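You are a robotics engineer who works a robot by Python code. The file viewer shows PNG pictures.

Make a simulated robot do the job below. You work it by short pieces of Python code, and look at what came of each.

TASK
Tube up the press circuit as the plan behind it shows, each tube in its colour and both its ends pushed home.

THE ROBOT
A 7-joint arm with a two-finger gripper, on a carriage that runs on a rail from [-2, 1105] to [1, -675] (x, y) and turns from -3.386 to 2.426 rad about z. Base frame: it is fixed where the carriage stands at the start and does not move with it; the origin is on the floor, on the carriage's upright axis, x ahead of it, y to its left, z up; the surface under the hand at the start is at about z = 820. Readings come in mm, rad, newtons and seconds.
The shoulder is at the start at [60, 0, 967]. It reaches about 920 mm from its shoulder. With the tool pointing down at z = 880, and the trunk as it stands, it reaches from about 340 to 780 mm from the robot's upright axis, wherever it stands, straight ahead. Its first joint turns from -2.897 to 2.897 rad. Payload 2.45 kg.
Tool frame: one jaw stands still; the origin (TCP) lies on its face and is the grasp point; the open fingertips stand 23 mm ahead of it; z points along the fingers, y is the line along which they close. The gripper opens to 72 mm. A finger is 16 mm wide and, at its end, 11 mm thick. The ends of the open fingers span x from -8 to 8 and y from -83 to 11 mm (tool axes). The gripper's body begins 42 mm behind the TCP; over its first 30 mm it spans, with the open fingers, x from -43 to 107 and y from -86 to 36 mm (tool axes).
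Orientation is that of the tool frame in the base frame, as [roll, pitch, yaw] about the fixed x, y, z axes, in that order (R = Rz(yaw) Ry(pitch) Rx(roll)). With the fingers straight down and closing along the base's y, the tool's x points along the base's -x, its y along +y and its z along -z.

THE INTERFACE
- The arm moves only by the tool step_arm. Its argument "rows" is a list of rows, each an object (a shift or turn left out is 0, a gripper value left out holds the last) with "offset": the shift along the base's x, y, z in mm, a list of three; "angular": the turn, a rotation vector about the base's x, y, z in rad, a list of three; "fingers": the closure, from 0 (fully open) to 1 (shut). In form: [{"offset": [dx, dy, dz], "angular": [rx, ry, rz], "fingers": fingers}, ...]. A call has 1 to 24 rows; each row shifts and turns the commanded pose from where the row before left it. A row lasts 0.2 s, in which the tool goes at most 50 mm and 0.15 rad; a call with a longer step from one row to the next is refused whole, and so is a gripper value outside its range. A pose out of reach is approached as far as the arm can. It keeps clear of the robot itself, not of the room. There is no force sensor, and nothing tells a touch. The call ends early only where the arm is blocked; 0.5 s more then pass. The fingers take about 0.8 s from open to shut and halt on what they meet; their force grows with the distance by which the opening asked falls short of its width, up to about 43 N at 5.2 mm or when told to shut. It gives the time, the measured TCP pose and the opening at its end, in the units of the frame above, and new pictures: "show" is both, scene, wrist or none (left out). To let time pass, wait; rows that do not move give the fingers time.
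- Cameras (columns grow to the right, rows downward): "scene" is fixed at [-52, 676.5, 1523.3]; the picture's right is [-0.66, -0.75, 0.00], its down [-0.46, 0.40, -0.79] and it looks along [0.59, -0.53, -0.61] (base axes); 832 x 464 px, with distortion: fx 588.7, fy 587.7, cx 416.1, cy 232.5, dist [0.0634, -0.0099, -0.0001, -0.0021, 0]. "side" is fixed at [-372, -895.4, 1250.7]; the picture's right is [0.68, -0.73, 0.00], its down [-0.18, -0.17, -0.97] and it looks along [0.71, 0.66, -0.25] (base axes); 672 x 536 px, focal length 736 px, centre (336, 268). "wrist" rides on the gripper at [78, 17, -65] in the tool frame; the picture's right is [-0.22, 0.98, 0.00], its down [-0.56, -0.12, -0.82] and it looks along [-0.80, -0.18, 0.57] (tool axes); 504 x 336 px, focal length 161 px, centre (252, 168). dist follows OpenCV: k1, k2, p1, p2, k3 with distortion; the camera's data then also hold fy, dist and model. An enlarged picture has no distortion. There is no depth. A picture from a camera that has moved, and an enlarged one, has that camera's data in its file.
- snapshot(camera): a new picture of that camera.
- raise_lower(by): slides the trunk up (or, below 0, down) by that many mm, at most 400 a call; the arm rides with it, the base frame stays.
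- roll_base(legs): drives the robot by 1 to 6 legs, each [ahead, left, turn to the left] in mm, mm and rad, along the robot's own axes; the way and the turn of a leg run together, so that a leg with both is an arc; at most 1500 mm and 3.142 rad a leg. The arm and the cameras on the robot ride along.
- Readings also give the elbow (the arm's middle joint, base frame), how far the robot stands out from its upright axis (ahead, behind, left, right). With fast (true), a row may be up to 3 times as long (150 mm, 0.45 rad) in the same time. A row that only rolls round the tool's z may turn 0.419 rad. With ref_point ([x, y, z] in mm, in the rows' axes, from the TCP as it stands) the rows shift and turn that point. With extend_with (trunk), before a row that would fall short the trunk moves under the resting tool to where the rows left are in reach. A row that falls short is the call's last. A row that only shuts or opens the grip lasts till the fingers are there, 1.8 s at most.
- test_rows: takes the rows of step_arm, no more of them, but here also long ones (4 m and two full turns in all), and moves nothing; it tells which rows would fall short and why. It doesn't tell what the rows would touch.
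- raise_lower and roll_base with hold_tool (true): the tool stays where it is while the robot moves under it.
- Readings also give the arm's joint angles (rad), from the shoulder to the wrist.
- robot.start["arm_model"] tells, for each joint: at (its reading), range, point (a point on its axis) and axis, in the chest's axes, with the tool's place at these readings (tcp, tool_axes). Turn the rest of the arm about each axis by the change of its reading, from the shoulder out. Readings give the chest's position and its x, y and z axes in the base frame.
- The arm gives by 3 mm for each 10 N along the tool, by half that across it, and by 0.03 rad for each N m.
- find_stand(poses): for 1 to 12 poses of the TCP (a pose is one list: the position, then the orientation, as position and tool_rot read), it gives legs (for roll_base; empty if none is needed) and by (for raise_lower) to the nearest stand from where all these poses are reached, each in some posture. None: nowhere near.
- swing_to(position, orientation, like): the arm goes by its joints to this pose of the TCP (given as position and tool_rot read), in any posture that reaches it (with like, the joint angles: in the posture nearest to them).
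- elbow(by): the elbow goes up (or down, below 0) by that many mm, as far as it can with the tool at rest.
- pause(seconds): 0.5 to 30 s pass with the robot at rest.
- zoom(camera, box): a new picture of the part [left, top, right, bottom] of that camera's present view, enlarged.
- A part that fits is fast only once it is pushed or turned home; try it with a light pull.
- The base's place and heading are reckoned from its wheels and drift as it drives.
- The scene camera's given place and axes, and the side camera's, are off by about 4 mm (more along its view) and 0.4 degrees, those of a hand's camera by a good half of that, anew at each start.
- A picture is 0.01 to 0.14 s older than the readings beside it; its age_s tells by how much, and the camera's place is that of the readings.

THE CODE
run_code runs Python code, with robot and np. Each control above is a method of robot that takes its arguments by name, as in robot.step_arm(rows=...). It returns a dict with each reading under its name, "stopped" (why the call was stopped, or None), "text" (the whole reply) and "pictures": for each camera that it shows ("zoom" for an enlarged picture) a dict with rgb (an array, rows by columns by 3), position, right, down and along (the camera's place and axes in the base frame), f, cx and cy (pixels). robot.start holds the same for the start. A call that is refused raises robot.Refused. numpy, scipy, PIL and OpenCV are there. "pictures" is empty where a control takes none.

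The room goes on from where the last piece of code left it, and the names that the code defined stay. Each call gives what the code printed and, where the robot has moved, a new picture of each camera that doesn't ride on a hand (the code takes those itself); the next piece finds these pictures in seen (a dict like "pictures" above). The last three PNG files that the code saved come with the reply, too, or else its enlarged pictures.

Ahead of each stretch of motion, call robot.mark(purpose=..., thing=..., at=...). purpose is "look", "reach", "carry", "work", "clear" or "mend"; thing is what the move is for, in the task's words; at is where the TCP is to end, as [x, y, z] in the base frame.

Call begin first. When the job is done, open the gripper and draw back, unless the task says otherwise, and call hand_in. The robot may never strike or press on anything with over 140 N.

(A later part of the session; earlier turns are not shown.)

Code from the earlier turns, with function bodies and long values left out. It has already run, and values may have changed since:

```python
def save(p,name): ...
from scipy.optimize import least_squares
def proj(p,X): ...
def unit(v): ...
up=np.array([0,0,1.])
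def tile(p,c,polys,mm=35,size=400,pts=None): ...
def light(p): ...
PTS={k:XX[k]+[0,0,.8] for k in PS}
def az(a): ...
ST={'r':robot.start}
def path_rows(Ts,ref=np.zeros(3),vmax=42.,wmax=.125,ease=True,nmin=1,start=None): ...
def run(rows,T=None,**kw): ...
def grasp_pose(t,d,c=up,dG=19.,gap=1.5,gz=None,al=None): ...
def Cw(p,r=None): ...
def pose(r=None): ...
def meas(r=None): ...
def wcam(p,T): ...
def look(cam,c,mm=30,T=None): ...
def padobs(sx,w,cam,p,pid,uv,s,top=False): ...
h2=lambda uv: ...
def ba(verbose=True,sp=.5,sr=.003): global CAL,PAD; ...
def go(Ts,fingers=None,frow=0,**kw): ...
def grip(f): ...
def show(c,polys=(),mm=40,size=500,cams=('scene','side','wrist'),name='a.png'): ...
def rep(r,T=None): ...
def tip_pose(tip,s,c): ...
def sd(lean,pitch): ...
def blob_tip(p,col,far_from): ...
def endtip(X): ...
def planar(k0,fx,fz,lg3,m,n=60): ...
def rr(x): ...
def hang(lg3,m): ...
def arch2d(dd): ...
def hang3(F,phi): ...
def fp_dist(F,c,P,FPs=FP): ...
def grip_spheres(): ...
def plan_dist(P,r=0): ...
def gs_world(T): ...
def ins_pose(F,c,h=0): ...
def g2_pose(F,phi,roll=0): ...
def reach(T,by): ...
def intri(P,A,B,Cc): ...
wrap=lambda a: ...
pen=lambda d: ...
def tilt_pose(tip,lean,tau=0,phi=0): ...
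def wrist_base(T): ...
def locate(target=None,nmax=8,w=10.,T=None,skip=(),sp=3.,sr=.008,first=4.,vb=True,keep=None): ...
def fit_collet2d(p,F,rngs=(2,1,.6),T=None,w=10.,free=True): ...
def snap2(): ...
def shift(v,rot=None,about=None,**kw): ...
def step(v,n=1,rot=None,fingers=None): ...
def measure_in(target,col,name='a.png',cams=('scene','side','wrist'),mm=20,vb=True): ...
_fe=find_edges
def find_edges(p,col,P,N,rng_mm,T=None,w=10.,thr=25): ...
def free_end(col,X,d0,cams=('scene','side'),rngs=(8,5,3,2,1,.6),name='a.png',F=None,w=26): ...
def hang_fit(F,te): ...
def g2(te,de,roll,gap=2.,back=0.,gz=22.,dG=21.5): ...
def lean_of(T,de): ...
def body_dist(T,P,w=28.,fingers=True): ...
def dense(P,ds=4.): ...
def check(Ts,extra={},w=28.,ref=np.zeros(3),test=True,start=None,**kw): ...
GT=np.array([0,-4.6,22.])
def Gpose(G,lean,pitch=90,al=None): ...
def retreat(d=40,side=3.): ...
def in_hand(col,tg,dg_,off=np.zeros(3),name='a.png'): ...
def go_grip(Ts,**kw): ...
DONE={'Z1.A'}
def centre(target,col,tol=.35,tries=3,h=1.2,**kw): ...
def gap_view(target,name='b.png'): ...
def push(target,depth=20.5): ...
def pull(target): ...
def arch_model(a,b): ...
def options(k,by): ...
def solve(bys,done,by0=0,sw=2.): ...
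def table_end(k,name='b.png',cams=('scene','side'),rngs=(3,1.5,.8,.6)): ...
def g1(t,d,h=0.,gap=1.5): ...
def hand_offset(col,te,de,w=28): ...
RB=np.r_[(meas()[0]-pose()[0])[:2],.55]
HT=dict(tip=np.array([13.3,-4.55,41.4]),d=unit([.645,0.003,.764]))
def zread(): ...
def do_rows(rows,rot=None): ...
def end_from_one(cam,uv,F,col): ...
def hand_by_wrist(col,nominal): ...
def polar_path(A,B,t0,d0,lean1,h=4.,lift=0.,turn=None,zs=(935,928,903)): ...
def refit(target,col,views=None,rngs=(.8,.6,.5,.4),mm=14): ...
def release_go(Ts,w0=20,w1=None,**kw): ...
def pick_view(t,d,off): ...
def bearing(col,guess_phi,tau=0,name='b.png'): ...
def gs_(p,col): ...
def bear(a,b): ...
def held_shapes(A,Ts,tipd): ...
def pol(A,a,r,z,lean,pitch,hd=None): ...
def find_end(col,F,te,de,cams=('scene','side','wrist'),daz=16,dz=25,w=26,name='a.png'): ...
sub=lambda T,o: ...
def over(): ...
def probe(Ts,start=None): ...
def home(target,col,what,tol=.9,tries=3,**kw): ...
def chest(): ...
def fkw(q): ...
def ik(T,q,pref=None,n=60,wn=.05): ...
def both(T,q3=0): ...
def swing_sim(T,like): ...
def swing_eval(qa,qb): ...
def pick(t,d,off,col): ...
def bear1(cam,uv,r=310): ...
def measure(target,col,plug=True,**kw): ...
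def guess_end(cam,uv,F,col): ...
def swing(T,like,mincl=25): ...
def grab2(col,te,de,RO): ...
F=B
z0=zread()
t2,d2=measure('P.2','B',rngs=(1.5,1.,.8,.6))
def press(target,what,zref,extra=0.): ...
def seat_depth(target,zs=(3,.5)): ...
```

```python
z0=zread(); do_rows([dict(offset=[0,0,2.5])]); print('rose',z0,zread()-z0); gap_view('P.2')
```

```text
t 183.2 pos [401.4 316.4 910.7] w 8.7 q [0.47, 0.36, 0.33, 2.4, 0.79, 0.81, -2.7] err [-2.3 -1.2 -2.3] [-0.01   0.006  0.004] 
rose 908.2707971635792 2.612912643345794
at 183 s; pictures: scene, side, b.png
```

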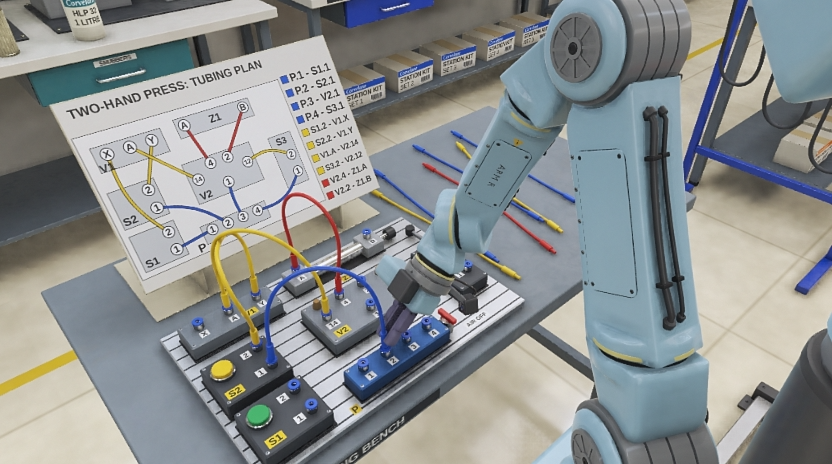

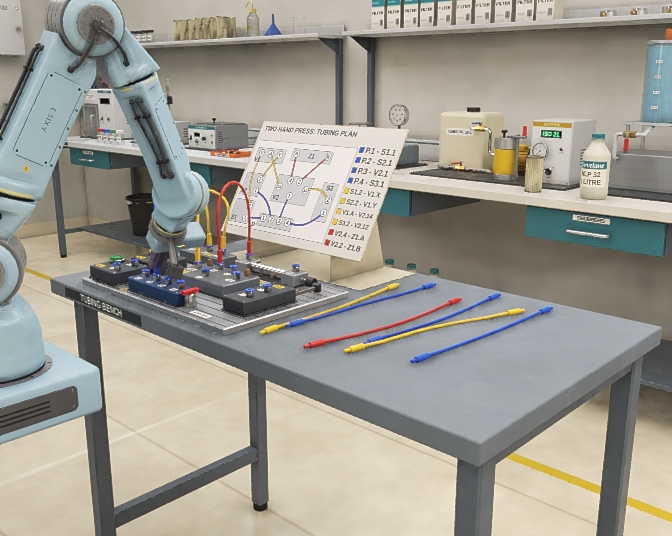

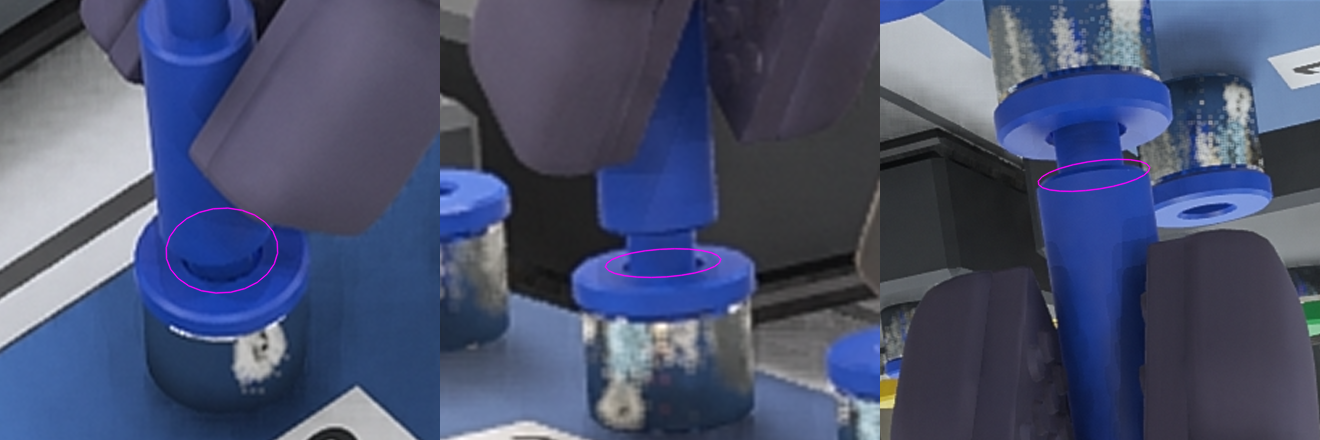

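```python
DONE.discard('P.2')
robot.mark(purpose='mend',thing='lift the blue tube end clear of P.2 to press it again',at=(pose()[0]+[0,0,28]).round(0).tolist())
do_rows([dict(offset=[0,0,8.]),dict(offset=[0,0,14.]),dict(offset=[0,0,6.])])
rot=np.cross(unit([-.014,-.014,-1]),-up); T=shift([0,.4,-20],rot); go([T],ref=HT['tip'],vmax=14)
t2,d2=measure('P.2','B',rngs=(1.5,1.,.8,.6))
```

```text
t 184.2 pos [404.2 317.7 941.4] w 8.7 q [0.48, 0.29, 0.32, 2.37, 0.7, 0.91, -2.63] err [0.5 0.1 0.4] [-0.002  0.001  0.002] 
t 185.1 pos [402.3 316.6 920.6] w 8.7 q [0.5, 0.34, 0.34, 2.4, 0.79, 0.85, -2.72] err [-0.8 -0.8 -0.1] [0.    0.002 0.001] 
locate: shift [ 0.47 -1.15  0.11] turn [ 0.0004  0.0024 -0.0006] sd [0.05 0.06 0.05] | P.2:0.3 P.3:0.2 V2.1:0.2 P.1:0.5 V2.14:0.3 S1.1:0.5 | out ['V2.4', 'S2.2']
tip - P.2: [1.47 0.39 3.94] dir [ 0.003 -0.005 -1.   ] {'n': [43, 36, 36], 'rms': 0.44, 'sd': [0.03, 0.03, 0.05, 0.0, 0.0]} 
  in hand [15.34 -4.28 41.62] [0.658 0.007 0.753] change [ 0.   -0.24 -0.02]
at 185 s; pictures: scene, side, a.png
```

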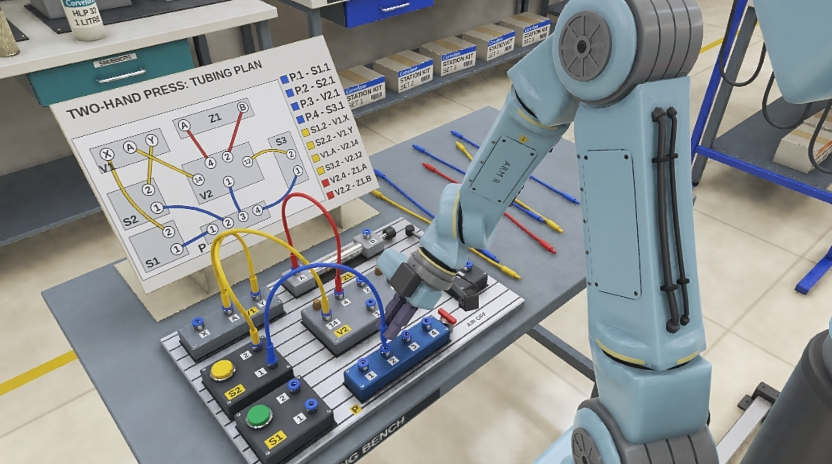

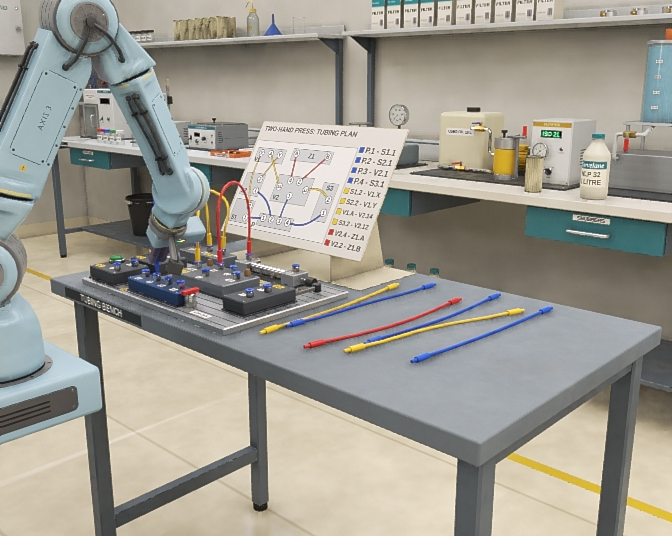

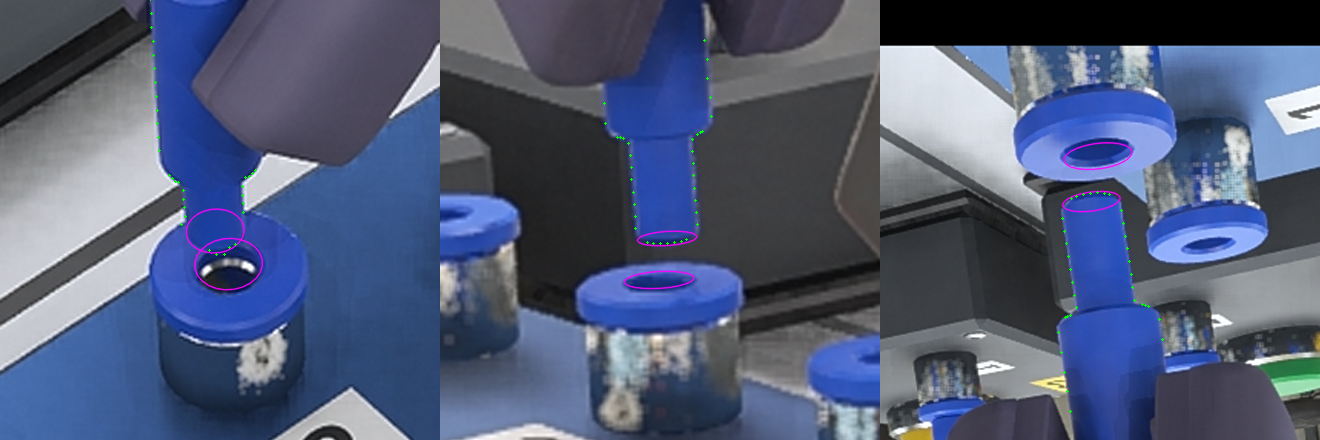

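```python
EXTRA=2.
def gap_view(target,name='b.png',mm=14):
    F=PTS[target]; R=meas()[1]@ST['est'][1].T if False else np.eye(3)
    Tt=(F-11.05*up-ST['est'][1]@HT['tip'],ST['est'][1]); V=[look(k,F+[0,0,6],22,Tt) for k in('scene','side','wrist')]
    im=np.hstack([tile(p,F+[0,0,3],[],mm,400) for p in V if p is not None]); 
    if name: save(im,name)
    return im
def press(target,what,zref):
    r=do_rows([dict(offset=[0,0,-(16+EXTRA)*f]) for f in(.4,.35,.25)]+[dict()]); z1=zread(); got=zref-z1; print('depth by readings %.1f'%got); im=gap_view(target)
    if r['stopped'] or got<9.3: print('NOT HOME'); return False
    robot.mark(purpose='work',thing='light pull on %s in %s'%(what,target),at=meas()[0].round(0).tolist())
    do_rows([dict(offset=[0,0,9.+EXTRA]),dict(offset=[0,0,5.])]); z2=zread(); im2=gap_view(target,None); save(np.vstack([im,im2]) if im.shape==im2.shape else im2,'b.png')
    held=z2-z1<1.9; print('under the pull: rose %.1f'%(z2-z1),'HOLDS' if held else 'FREE?')
    if held: DONE.add(target)
    return held
ok=home('P.2','B','the blue tube',plug=False,tol=.7)
```

```text
t 185.7 pos [400.6 315.8 918.4] w 8.7 q [0.5, 0.35, 0.34, 2.41, 0.8, 0.84, -2.74] err [-1.5 -1.3  0.4] [0.    0.002 0.001] 
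locate: shift [-0.43 -1.01  0.33] turn [-0.      0.0015 -0.0008] sd [0.05 0.06 0.05] | P.2:0.4 P.3:0.4 V2.1:0.7 P.1:1.9 V2.4:0.4 V2.14:0.8 S1.1:1.9 | out ['S2.2']
tip - P.2: [-0.43  0.24  1.51] dir [ 0.004 -0.006 -1.   ]
t 186.3 pos [401.9 316.4 913.8] w 8.7 q [0.5, 0.36, 0.34, 2.41, 0.82, 0.83, -2.75] err [-0.4 -0.6  1.8] [ 0.007  0.001 -0.   ] 
seated: by readings 3.1, by picture 3.2 (n 28, side 0.09)
t 187.4 pos [400.5 314.7 904.5] w 8.7 q [0.52, 0.4, 0.35, 2.42, 0.87, 0.81, -2.81] err [-1.8 -2.3 10.5] [ 0.023 -0.009 -0.001] 
depth by readings 12.6
t 188.3 pos [401.5 316.8 907.8] w 8.7 q [0.49, 0.37, 0.34, 2.41, 0.83, 0.81, -2.75] err [-0.8 -0.2 -2.2] [-0.008  0.006 -0.001] 
under the pull: rose 3.7 FREE?
at 188 s; pictures: scene, side, a.png, b.png
```

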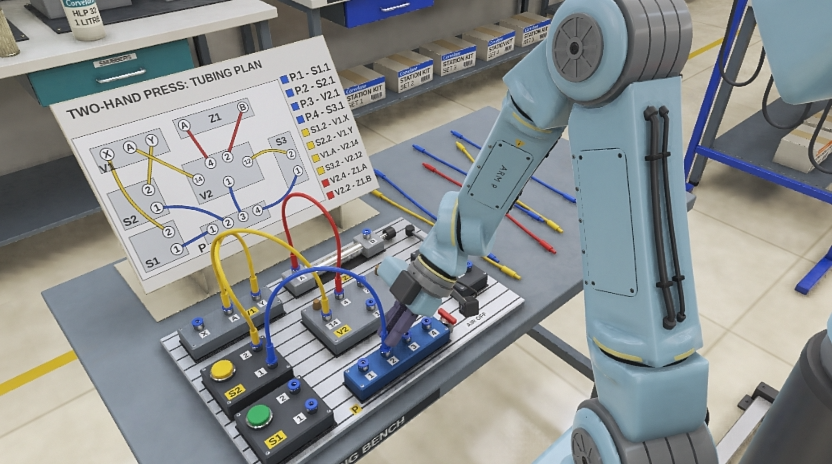

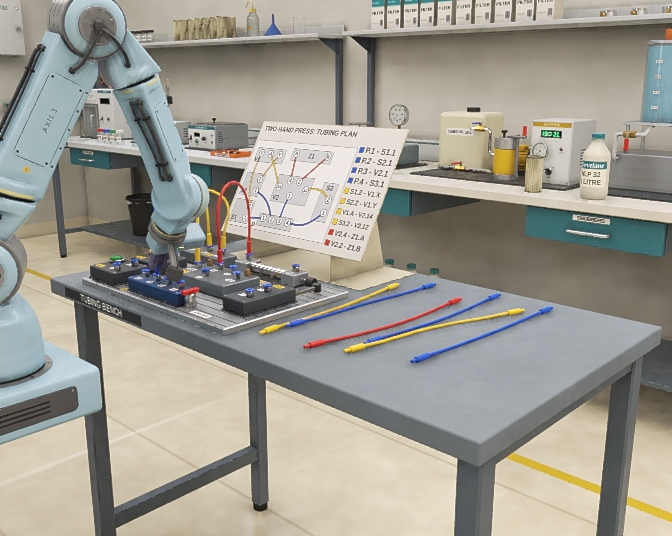

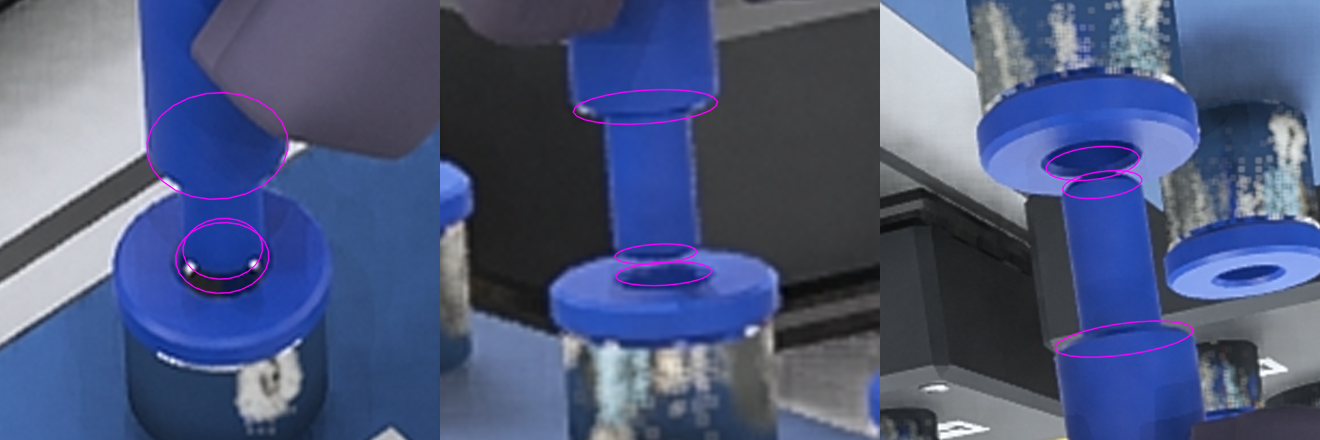

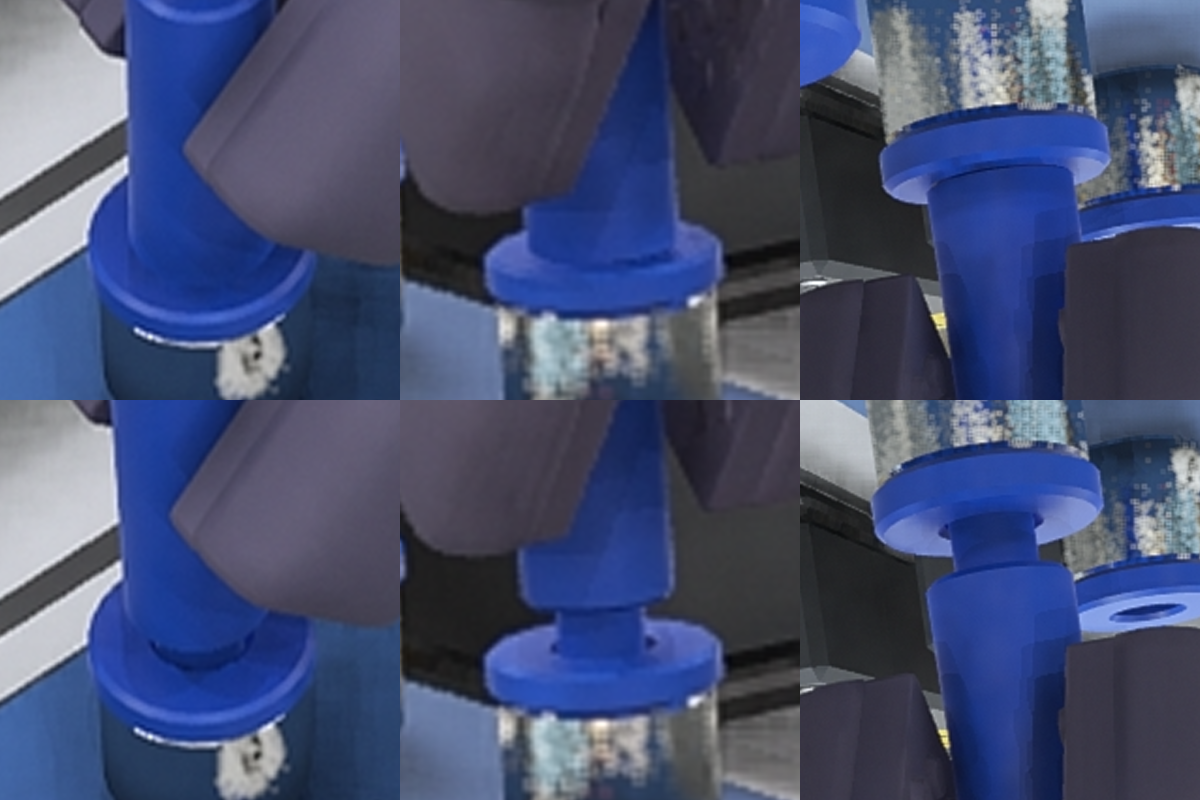

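```python
robot.mark(purpose='mend',thing='lift the blue tube end clear of P.2 to press it again',at=(pose()[0]+[0,0,10]).round(0).tolist())
do_rows([dict(offset=[0,0,6.]),dict(offset=[0,0,4.])]); ST.pop('est',None)
t2,d2=measure('P.2','B',rngs=(1.5,1.,.8,.6))
def sleeve_z(target,col,guess,cams=('scene','side'),held=True):
    """depth of a plug that stands in a fitting, from the sleeve's upper rim in the fixed cameras"""
    F=PTS[target]; out=[]; ims=[]
    for k in cams:
        p=look(k,F+[0,0,16],26); v=unit(F-p['position']); n=unit(np.cross(up,v)); a=unit(v*[1,1,0]); t=np.linspace(.75,1.15,6); t=np.r_[t,-t]
        def pts(z): return F+up*(39.05-z-.2)+4.8*(np.outer(np.sin(t),n)+np.outer(np.cos(t),a))
        z=guess
        for rg in(2.5,1.,.6):
            P=pts(z); N=np.array([unit(np.sin(x)*abs(v[2])*n+np.cos(x)*unit(up-(up@v)*v)) for x in t]); e,nn,ok,pm=_fe(p,col,P,N,rg,pose() if held else None,9)
            if ok.sum()<3: z=np.nan; break
            z=least_squares(lambda x:(((proj(p,pts(x[0]))-e)*nn).sum(1))[ok],[z],loss='soft_l1',f_scale=.5).x[0]
        out.append(round(float(z),2))
    return out
for k,c in(('Z1.A','R'),('V2.4','R'),('V2.14','Y'),('V1.Y','Y'),('S2.2','Y'),('V1.A','Y'),('S2.1','B')): print(k,sleeve_z(k,c,11))
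```

```text
t 189.0 pos [402.2 317.2 922.1] w 8.7 q [0.5, 0.34, 0.34, 2.4, 0.8, 0.85, -2.73] err [-0.1  0.2  2.1] [ 0.003 -0.    -0.003] 
locate: shift [ 0.04 -0.55  0.89] turn [ 0.0001  0.0011 -0.0011] sd [0.05 0.06 0.05] | P.2:0.2 P.3:0.4 V2.1:0.2 P.1:0.9 V2.4:0.2 V2.14:0.2 S1.1:0.6 | out ['S2.2']
tip - P.2: [0.27 0.69 5.35] dir [ 0.001 -0.001 -1.   ] {'n': [41, 36, 35], 'rms': 0.37, 'sd': [0.03, 0.03, 0.04, 0.0, 0.0]} 
  in hand [14.41 -4.23 40.73] [0.655 0.011 0.755] change [-0.05  0.13  1.28]
Z1.A [10.53, 11.47]
V2.4 [12.08, 11.65]
V2.14 [11.19, 11.27]
V1.Y [10.69, nan]
S2.2 [13.47, nan]
V1.A [12.05, 11.73]
S2.1 [7.16, nan]
at 189 s; pictures: scene, side, a.png
```

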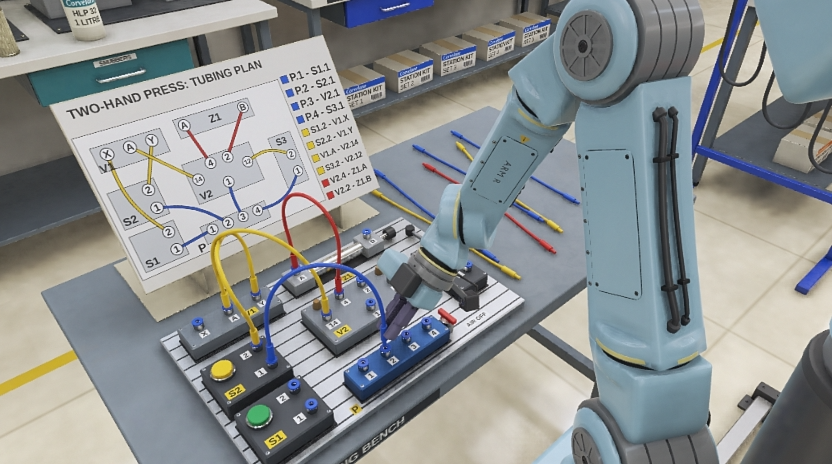

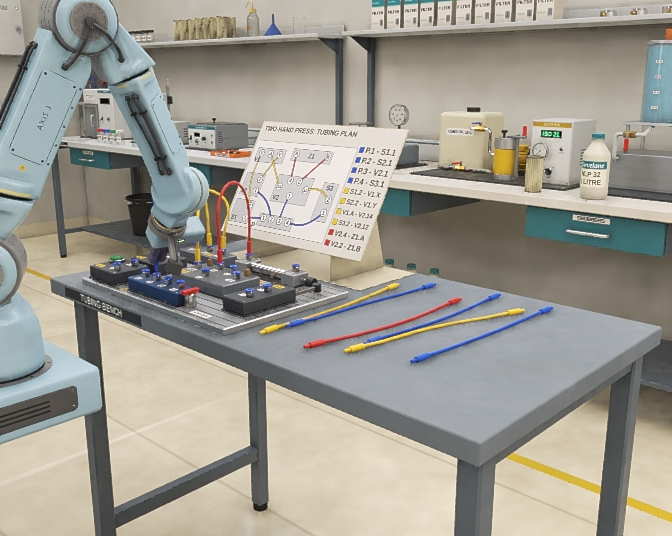

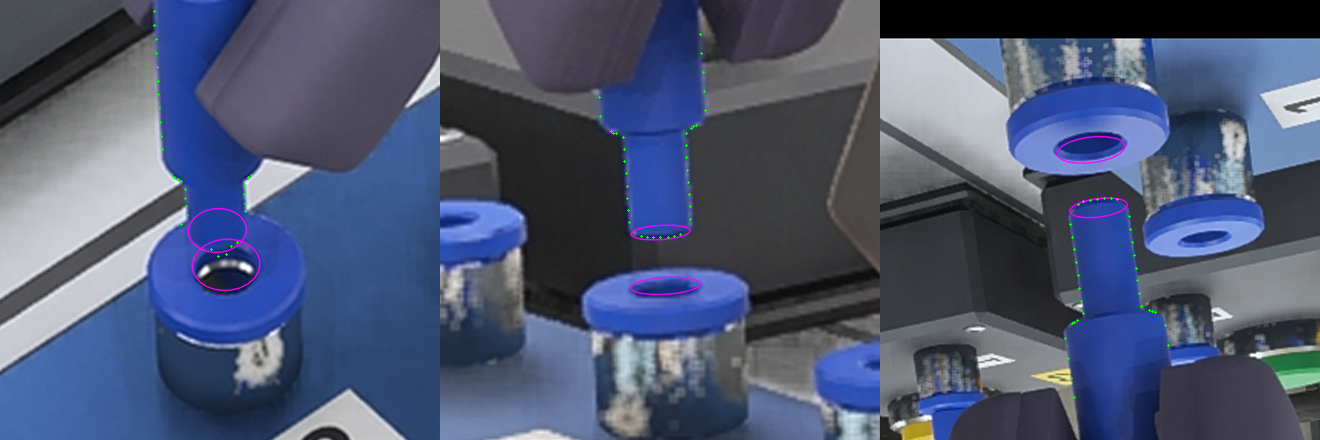

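```python
EXTRA=0.; _press=press
def press(target,what,zref):
    ST['zref']=zref; do_rows([dict(offset=[0,0,-5.]),dict(offset=[0,0,-4.])]); print('commanded 13.5: depth by readings %.1f'%(zref-zread())); gap_view(target); return None
home('P.2','B','the blue tube',plug=False,tol=.8); press=_press
```

```text
t 189.7 pos [400.9 316.3 916.7] w 8.7 q [0.5, 0.35, 0.34, 2.41, 0.81, 0.84, -2.74] err [-1.3 -0.3  0.7] [ 0.003 -0.    -0.003] 
locate: shift [-0.52 -1.14  1.32] turn [ 0.0001  0.001  -0.0006] sd [0.05 0.06 0.05] | P.2:0.6 P.3:0.5 V2.1:0.4 P.1:1.2 V2.4:0.4 V2.14:0.7 S1.1:1.3 | out ['S2.2']
tip - P.2: [-0.45 -0.3   1.74] dir [ 0.002 -0.001 -1.   ]
t 190.3 pos [400.7 316.  911.9] w 8.7 q [0.51, 0.37, 0.34, 2.41, 0.83, 0.83, -2.76] err [-1.7 -0.7  2.2] [ 0.007 -0.    -0.002] 
seated: by readings 2.8, by picture 3.4 (n 28, side 0.09)
t 191.1 pos [401.2 315.8 905.9] w 8.7 q [0.51, 0.39, 0.35, 2.42, 0.86, 0.8, -2.79] err [-1.2 -0.9  5.2] [ 0.008 -0.003 -0.001] 
commanded 13.5: depth by readings 9.3
at 191 s; pictures: scene, side, a.png, b.png
```

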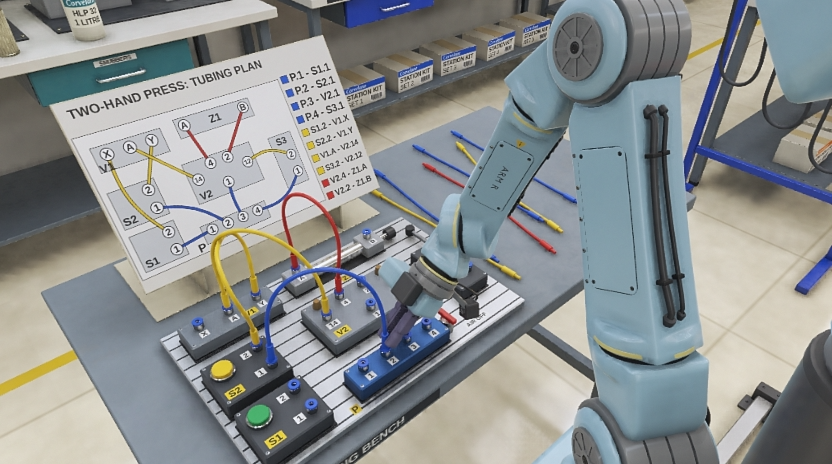

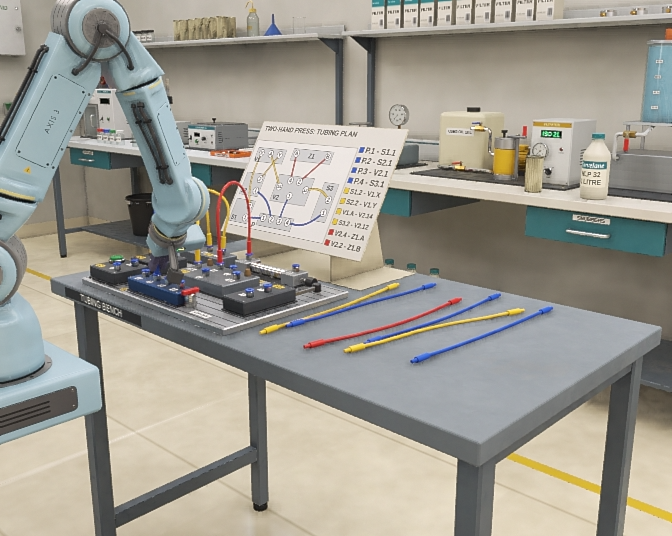

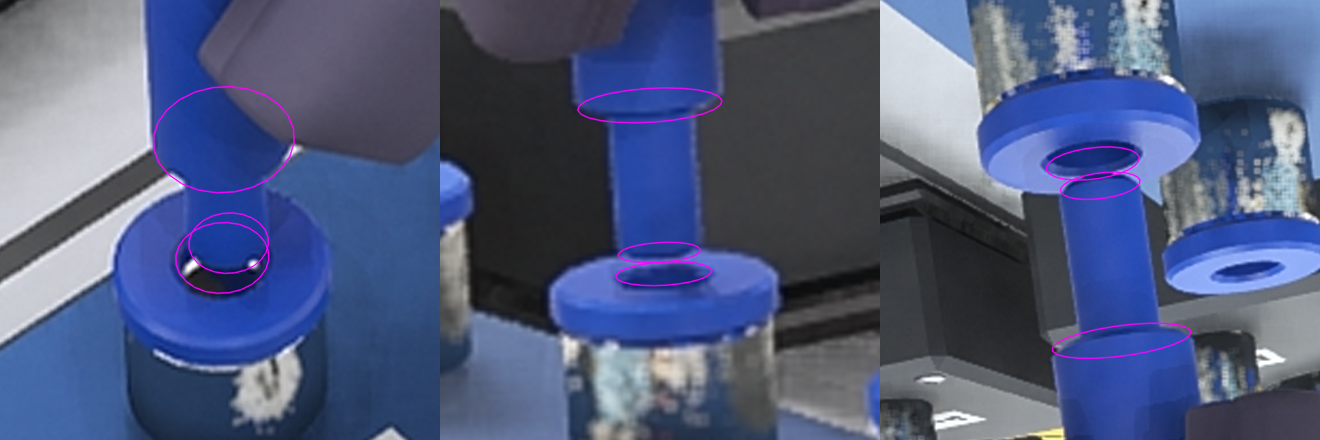

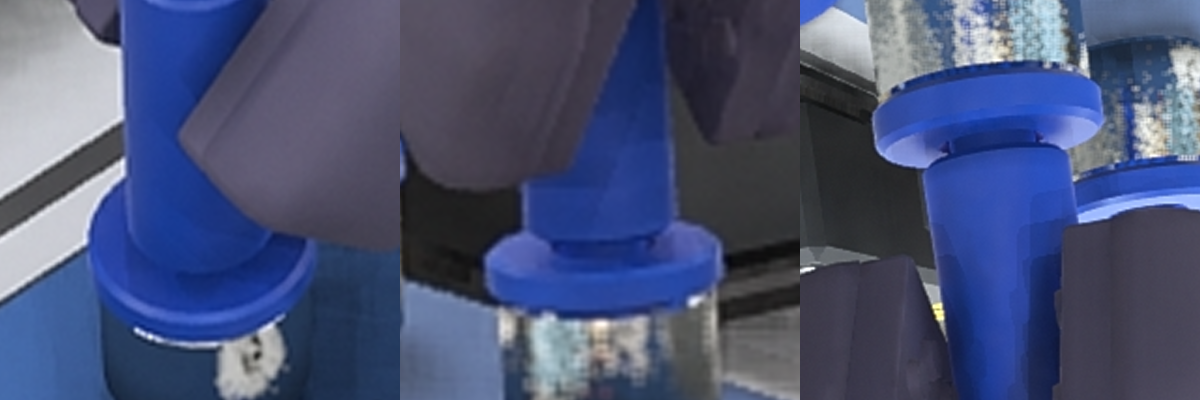

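```python
do_rows([dict(offset=[0,0,-3.5]),dict(offset=[0,0,-3.]),dict()]); z1=zread(); print('depth',ST['zref']-z1); i1=gap_view('P.2',None)
robot.mark(purpose='work',thing='light pull on the blue tube in P.2',at=meas()[0].round(0).tolist())
do_rows([dict(offset=[0,0,7.]),dict(offset=[0,0,4.7])]); z2=zread(); print('rose',z2-z1); i2=gap_view('P.2',None)
save(np.vstack([i1,i2]),'b.png')
```

```text
t 191.7 pos [400.1 315.4 904.7] w 8.7 q [0.52, 0.4, 0.35, 2.42, 0.87, 0.8, -2.81] err [-2.3 -1.3 10.5] [ 0.018 -0.009  0.   ] 
depth 10.890958989056344
t 192.3 pos [401.1 316.2 905.9] w 8.7 q [0.5, 0.38, 0.35, 2.42, 0.85, 0.8, -2.77] err [-1.3 -0.5 -0. ] [-0.002  0.    -0.004] 
rose 0.3748370405901369
at 192 s; pictures: scene, side, b.png
```

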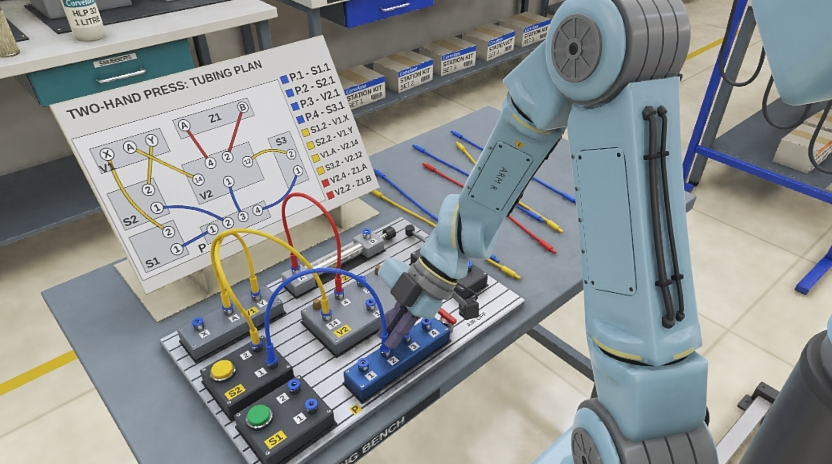

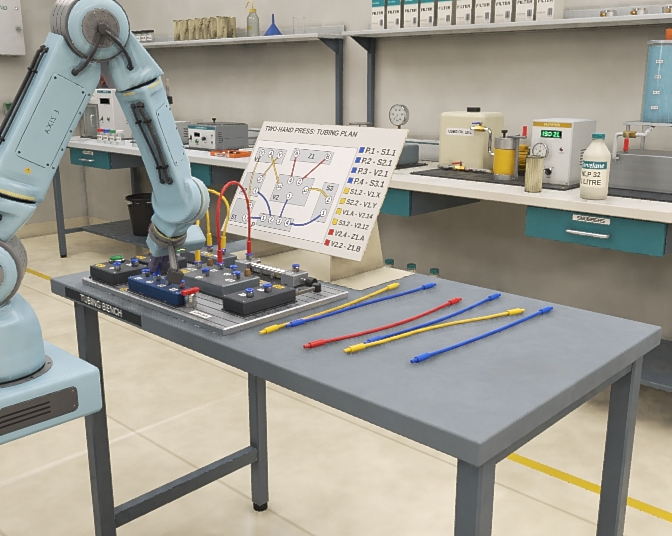

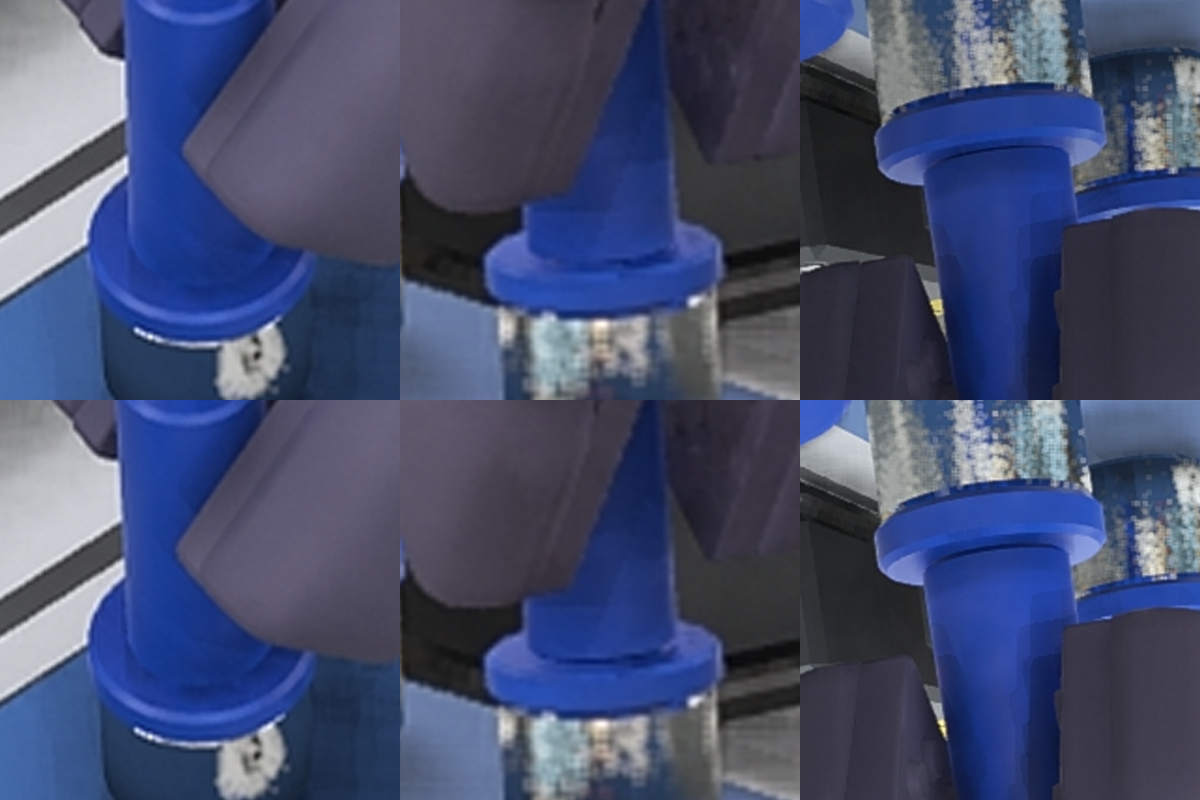

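```python
import inspect
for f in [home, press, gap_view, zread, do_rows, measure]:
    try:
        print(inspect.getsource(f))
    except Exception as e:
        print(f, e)
print(pose()); print(meas()); print(RB, zread(), HT, GT)
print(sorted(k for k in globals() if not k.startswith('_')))
```

```text
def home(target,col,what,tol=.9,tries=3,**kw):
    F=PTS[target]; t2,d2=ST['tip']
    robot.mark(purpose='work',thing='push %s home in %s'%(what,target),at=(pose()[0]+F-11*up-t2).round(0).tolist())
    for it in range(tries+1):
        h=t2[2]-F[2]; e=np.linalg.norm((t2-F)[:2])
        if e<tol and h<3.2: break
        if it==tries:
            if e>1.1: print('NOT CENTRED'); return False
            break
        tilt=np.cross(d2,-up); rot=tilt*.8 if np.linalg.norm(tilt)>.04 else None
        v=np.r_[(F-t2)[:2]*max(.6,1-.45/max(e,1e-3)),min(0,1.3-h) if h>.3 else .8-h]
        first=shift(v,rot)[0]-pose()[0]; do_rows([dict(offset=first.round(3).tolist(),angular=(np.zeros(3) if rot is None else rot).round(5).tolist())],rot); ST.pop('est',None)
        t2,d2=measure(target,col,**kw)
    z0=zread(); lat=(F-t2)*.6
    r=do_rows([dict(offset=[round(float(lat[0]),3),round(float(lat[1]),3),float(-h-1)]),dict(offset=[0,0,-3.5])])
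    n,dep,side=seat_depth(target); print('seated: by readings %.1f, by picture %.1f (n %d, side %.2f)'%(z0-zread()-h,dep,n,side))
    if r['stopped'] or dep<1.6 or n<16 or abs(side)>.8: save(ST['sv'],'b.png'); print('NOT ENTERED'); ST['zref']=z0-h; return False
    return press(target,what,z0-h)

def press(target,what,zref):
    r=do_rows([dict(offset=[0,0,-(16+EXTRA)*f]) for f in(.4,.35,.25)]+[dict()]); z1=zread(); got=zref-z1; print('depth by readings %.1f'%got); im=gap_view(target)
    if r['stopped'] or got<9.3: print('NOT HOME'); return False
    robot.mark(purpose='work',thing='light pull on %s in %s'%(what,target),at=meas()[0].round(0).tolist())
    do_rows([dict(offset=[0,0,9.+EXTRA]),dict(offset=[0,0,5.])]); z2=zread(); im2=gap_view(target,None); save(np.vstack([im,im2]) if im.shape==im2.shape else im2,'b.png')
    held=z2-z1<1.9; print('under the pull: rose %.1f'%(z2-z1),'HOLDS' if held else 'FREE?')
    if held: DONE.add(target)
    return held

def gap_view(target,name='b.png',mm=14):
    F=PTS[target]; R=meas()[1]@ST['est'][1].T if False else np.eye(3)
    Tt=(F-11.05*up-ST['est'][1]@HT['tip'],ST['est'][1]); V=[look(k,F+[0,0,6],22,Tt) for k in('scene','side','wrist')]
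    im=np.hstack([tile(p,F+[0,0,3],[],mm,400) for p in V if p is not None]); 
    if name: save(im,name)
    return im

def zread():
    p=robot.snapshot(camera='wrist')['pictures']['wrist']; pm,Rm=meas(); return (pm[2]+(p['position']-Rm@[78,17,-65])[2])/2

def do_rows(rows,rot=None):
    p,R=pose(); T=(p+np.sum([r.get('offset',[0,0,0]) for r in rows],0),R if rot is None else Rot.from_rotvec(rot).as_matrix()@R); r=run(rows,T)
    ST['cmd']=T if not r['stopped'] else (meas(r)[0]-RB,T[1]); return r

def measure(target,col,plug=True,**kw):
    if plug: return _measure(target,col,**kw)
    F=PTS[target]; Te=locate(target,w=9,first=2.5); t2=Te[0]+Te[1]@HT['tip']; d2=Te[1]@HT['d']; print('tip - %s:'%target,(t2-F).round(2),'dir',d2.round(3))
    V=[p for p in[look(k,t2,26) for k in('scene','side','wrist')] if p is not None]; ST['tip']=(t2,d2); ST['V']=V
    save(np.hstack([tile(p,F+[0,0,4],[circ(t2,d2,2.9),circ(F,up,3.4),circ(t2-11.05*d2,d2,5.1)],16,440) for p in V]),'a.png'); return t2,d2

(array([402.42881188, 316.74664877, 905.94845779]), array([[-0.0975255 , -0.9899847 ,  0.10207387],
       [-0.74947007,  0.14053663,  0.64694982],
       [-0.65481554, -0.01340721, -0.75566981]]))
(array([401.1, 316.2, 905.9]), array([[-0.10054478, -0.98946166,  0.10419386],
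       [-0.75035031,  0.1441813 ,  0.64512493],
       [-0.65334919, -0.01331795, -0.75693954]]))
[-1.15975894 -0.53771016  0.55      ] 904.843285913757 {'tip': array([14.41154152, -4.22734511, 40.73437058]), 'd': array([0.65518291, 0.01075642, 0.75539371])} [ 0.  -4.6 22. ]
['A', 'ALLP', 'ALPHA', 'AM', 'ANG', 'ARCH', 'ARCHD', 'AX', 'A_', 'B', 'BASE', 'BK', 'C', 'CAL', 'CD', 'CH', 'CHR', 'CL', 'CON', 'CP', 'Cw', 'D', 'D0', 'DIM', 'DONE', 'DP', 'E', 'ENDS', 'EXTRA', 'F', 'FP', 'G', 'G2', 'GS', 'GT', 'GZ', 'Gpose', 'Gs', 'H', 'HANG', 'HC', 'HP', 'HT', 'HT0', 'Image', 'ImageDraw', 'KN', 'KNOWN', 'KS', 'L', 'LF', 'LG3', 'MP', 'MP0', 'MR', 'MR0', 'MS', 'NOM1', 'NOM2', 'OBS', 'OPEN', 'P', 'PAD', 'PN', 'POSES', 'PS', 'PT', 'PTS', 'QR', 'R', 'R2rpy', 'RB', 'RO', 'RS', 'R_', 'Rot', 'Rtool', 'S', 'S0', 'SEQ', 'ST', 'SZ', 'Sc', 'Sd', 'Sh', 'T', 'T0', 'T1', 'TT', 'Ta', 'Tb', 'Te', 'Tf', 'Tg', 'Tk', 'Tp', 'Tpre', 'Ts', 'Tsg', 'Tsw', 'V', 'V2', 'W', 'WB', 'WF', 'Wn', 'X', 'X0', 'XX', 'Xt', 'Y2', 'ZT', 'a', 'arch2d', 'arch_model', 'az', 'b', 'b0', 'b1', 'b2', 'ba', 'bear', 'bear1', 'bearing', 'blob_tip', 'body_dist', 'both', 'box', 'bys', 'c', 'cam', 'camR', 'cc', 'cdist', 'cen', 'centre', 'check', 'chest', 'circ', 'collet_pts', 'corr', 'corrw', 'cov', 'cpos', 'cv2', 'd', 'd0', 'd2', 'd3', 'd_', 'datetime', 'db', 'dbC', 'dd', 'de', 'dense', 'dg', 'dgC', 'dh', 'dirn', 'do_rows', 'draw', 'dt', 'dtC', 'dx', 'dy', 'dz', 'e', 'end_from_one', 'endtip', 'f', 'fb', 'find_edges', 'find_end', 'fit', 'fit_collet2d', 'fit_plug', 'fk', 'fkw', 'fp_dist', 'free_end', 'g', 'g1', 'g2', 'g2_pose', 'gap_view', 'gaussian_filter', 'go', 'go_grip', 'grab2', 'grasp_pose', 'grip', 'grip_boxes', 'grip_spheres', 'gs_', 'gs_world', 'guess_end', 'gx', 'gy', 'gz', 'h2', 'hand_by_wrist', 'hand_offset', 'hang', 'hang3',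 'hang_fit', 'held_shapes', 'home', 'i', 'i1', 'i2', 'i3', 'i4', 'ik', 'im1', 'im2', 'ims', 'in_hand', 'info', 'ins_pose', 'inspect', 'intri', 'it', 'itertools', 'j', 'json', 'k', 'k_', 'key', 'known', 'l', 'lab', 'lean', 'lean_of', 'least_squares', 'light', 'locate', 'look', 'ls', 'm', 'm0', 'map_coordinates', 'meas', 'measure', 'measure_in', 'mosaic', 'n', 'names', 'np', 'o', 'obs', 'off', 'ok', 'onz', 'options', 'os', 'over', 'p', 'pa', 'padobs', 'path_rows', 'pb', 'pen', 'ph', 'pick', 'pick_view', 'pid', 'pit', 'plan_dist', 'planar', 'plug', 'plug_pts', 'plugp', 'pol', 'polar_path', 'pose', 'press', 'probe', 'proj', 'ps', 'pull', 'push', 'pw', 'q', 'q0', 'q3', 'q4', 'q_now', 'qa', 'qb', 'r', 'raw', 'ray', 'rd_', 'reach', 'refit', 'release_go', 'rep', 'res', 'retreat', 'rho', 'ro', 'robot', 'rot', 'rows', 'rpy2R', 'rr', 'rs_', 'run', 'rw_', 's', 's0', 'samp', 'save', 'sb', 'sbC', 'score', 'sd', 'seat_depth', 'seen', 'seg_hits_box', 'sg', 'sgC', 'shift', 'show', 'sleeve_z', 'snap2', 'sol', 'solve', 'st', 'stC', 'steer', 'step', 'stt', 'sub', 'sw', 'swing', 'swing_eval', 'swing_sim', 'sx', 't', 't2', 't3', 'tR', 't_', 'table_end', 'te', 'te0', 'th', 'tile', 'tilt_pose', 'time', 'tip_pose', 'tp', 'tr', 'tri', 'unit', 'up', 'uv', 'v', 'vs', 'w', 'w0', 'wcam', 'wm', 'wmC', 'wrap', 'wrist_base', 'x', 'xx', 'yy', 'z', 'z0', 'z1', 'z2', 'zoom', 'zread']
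at 192 s; pictures: none, as the robot has not moved
```

```python
z1=zread(); im=gap_view('P.2',None)
robot.mark(purpose='work',thing='light pull on the blue tube in P.2',at=meas()[0].round(0).tolist())
r=do_rows([dict(offset=[0,0,3.0])]); z2=zread(); im2=gap_view('P.2',None)
print(z1,z2,z2-z1, 'err',meas()[0]-pose()[0]); save(np.vstack([im,im2]),'b.png')
```

```text
t 193.0 pos [401.6 315.4 906.4] w 8.7 q [0.5, 0.38, 0.34, 2.42, 0.84, 0.8, -2.75] err [-0.8 -1.3 -2.5] [-0.01   0.003 -0.004] 
904.843285913757 906.3742151262697 1.530929212512774 err [-0.82881188 -1.34664877 -2.54845779]
at 193 s; pictures: scene, side, b.png
```

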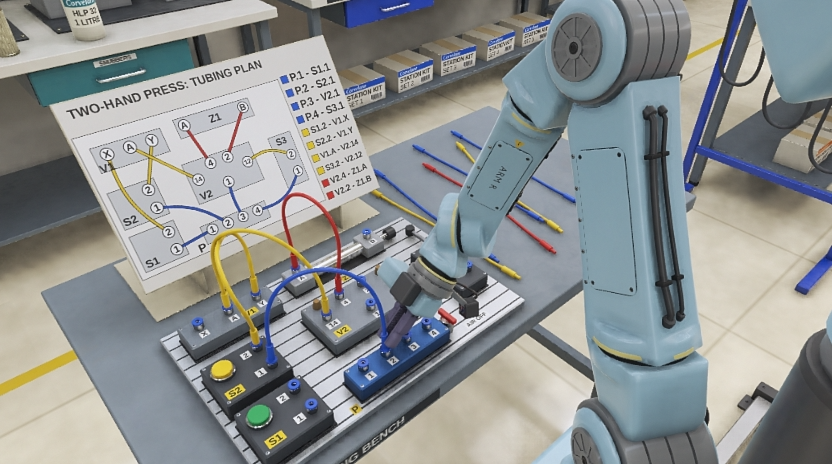

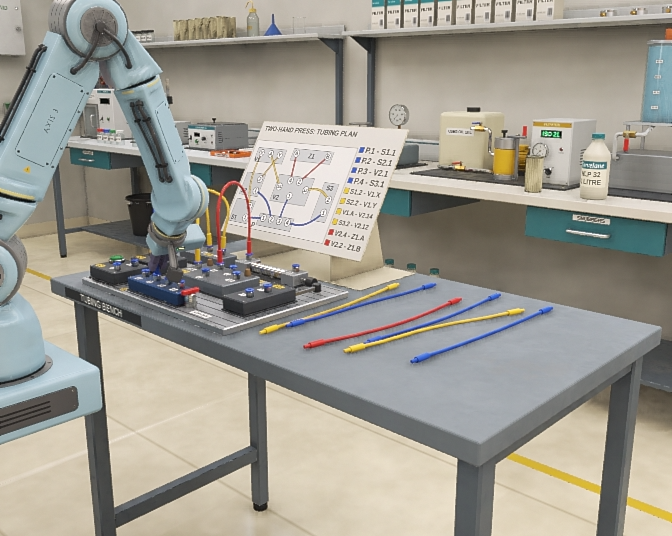

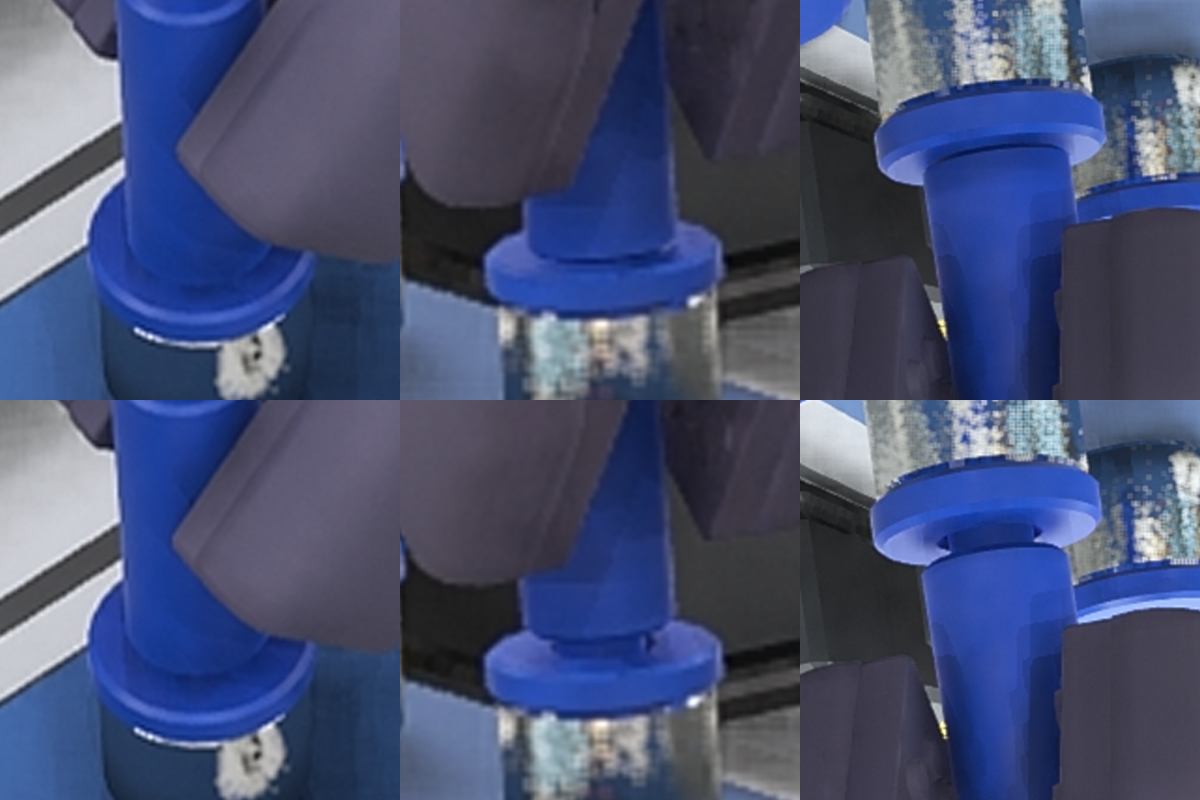

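```python
F=PTS['P.2']
robot.mark(purpose='mend',thing='blue tube end: lift it clear of P.2 and bring it back',at=(pose()[0]+[0,0,11.7]).round(0).tolist())
r=do_rows([dict(offset=[0,0,z]) for z in (6,10,22,22,-22,-20,-6.3)]); ST.pop('est',None)
t2,d2=measure('P.2','B',plug=False)
print('free: zread-cmd',zread()-pose()[0][2])
```

```text
t 194.8 pos [400.8 316.7 921.1] w 8.7 q [0.5, 0.34, 0.35, 2.4, 0.8, 0.84, -2.72] err [-1.6 -0.   0.5] [ 0.001  0.001 -0.001] 
locate: shift [0.48 0.26 0.05] turn [ 0.0006  0.0017 -0.0009] sd [0.05 0.06 0.05] | P.2:0.2 P.3:0.8 V2.1:0.3 P.1:1.5 V2.4:0.4 V2.14:0.4 S1.1:0.4 S2.2:1.1 | out []
tip - P.2: [0.79 1.3  5.13] dir [ 0.001 -0.    -1.   ]
free: zread-cmd 0.23996086133922745
at 195 s; pictures: scene, side, a.png
```

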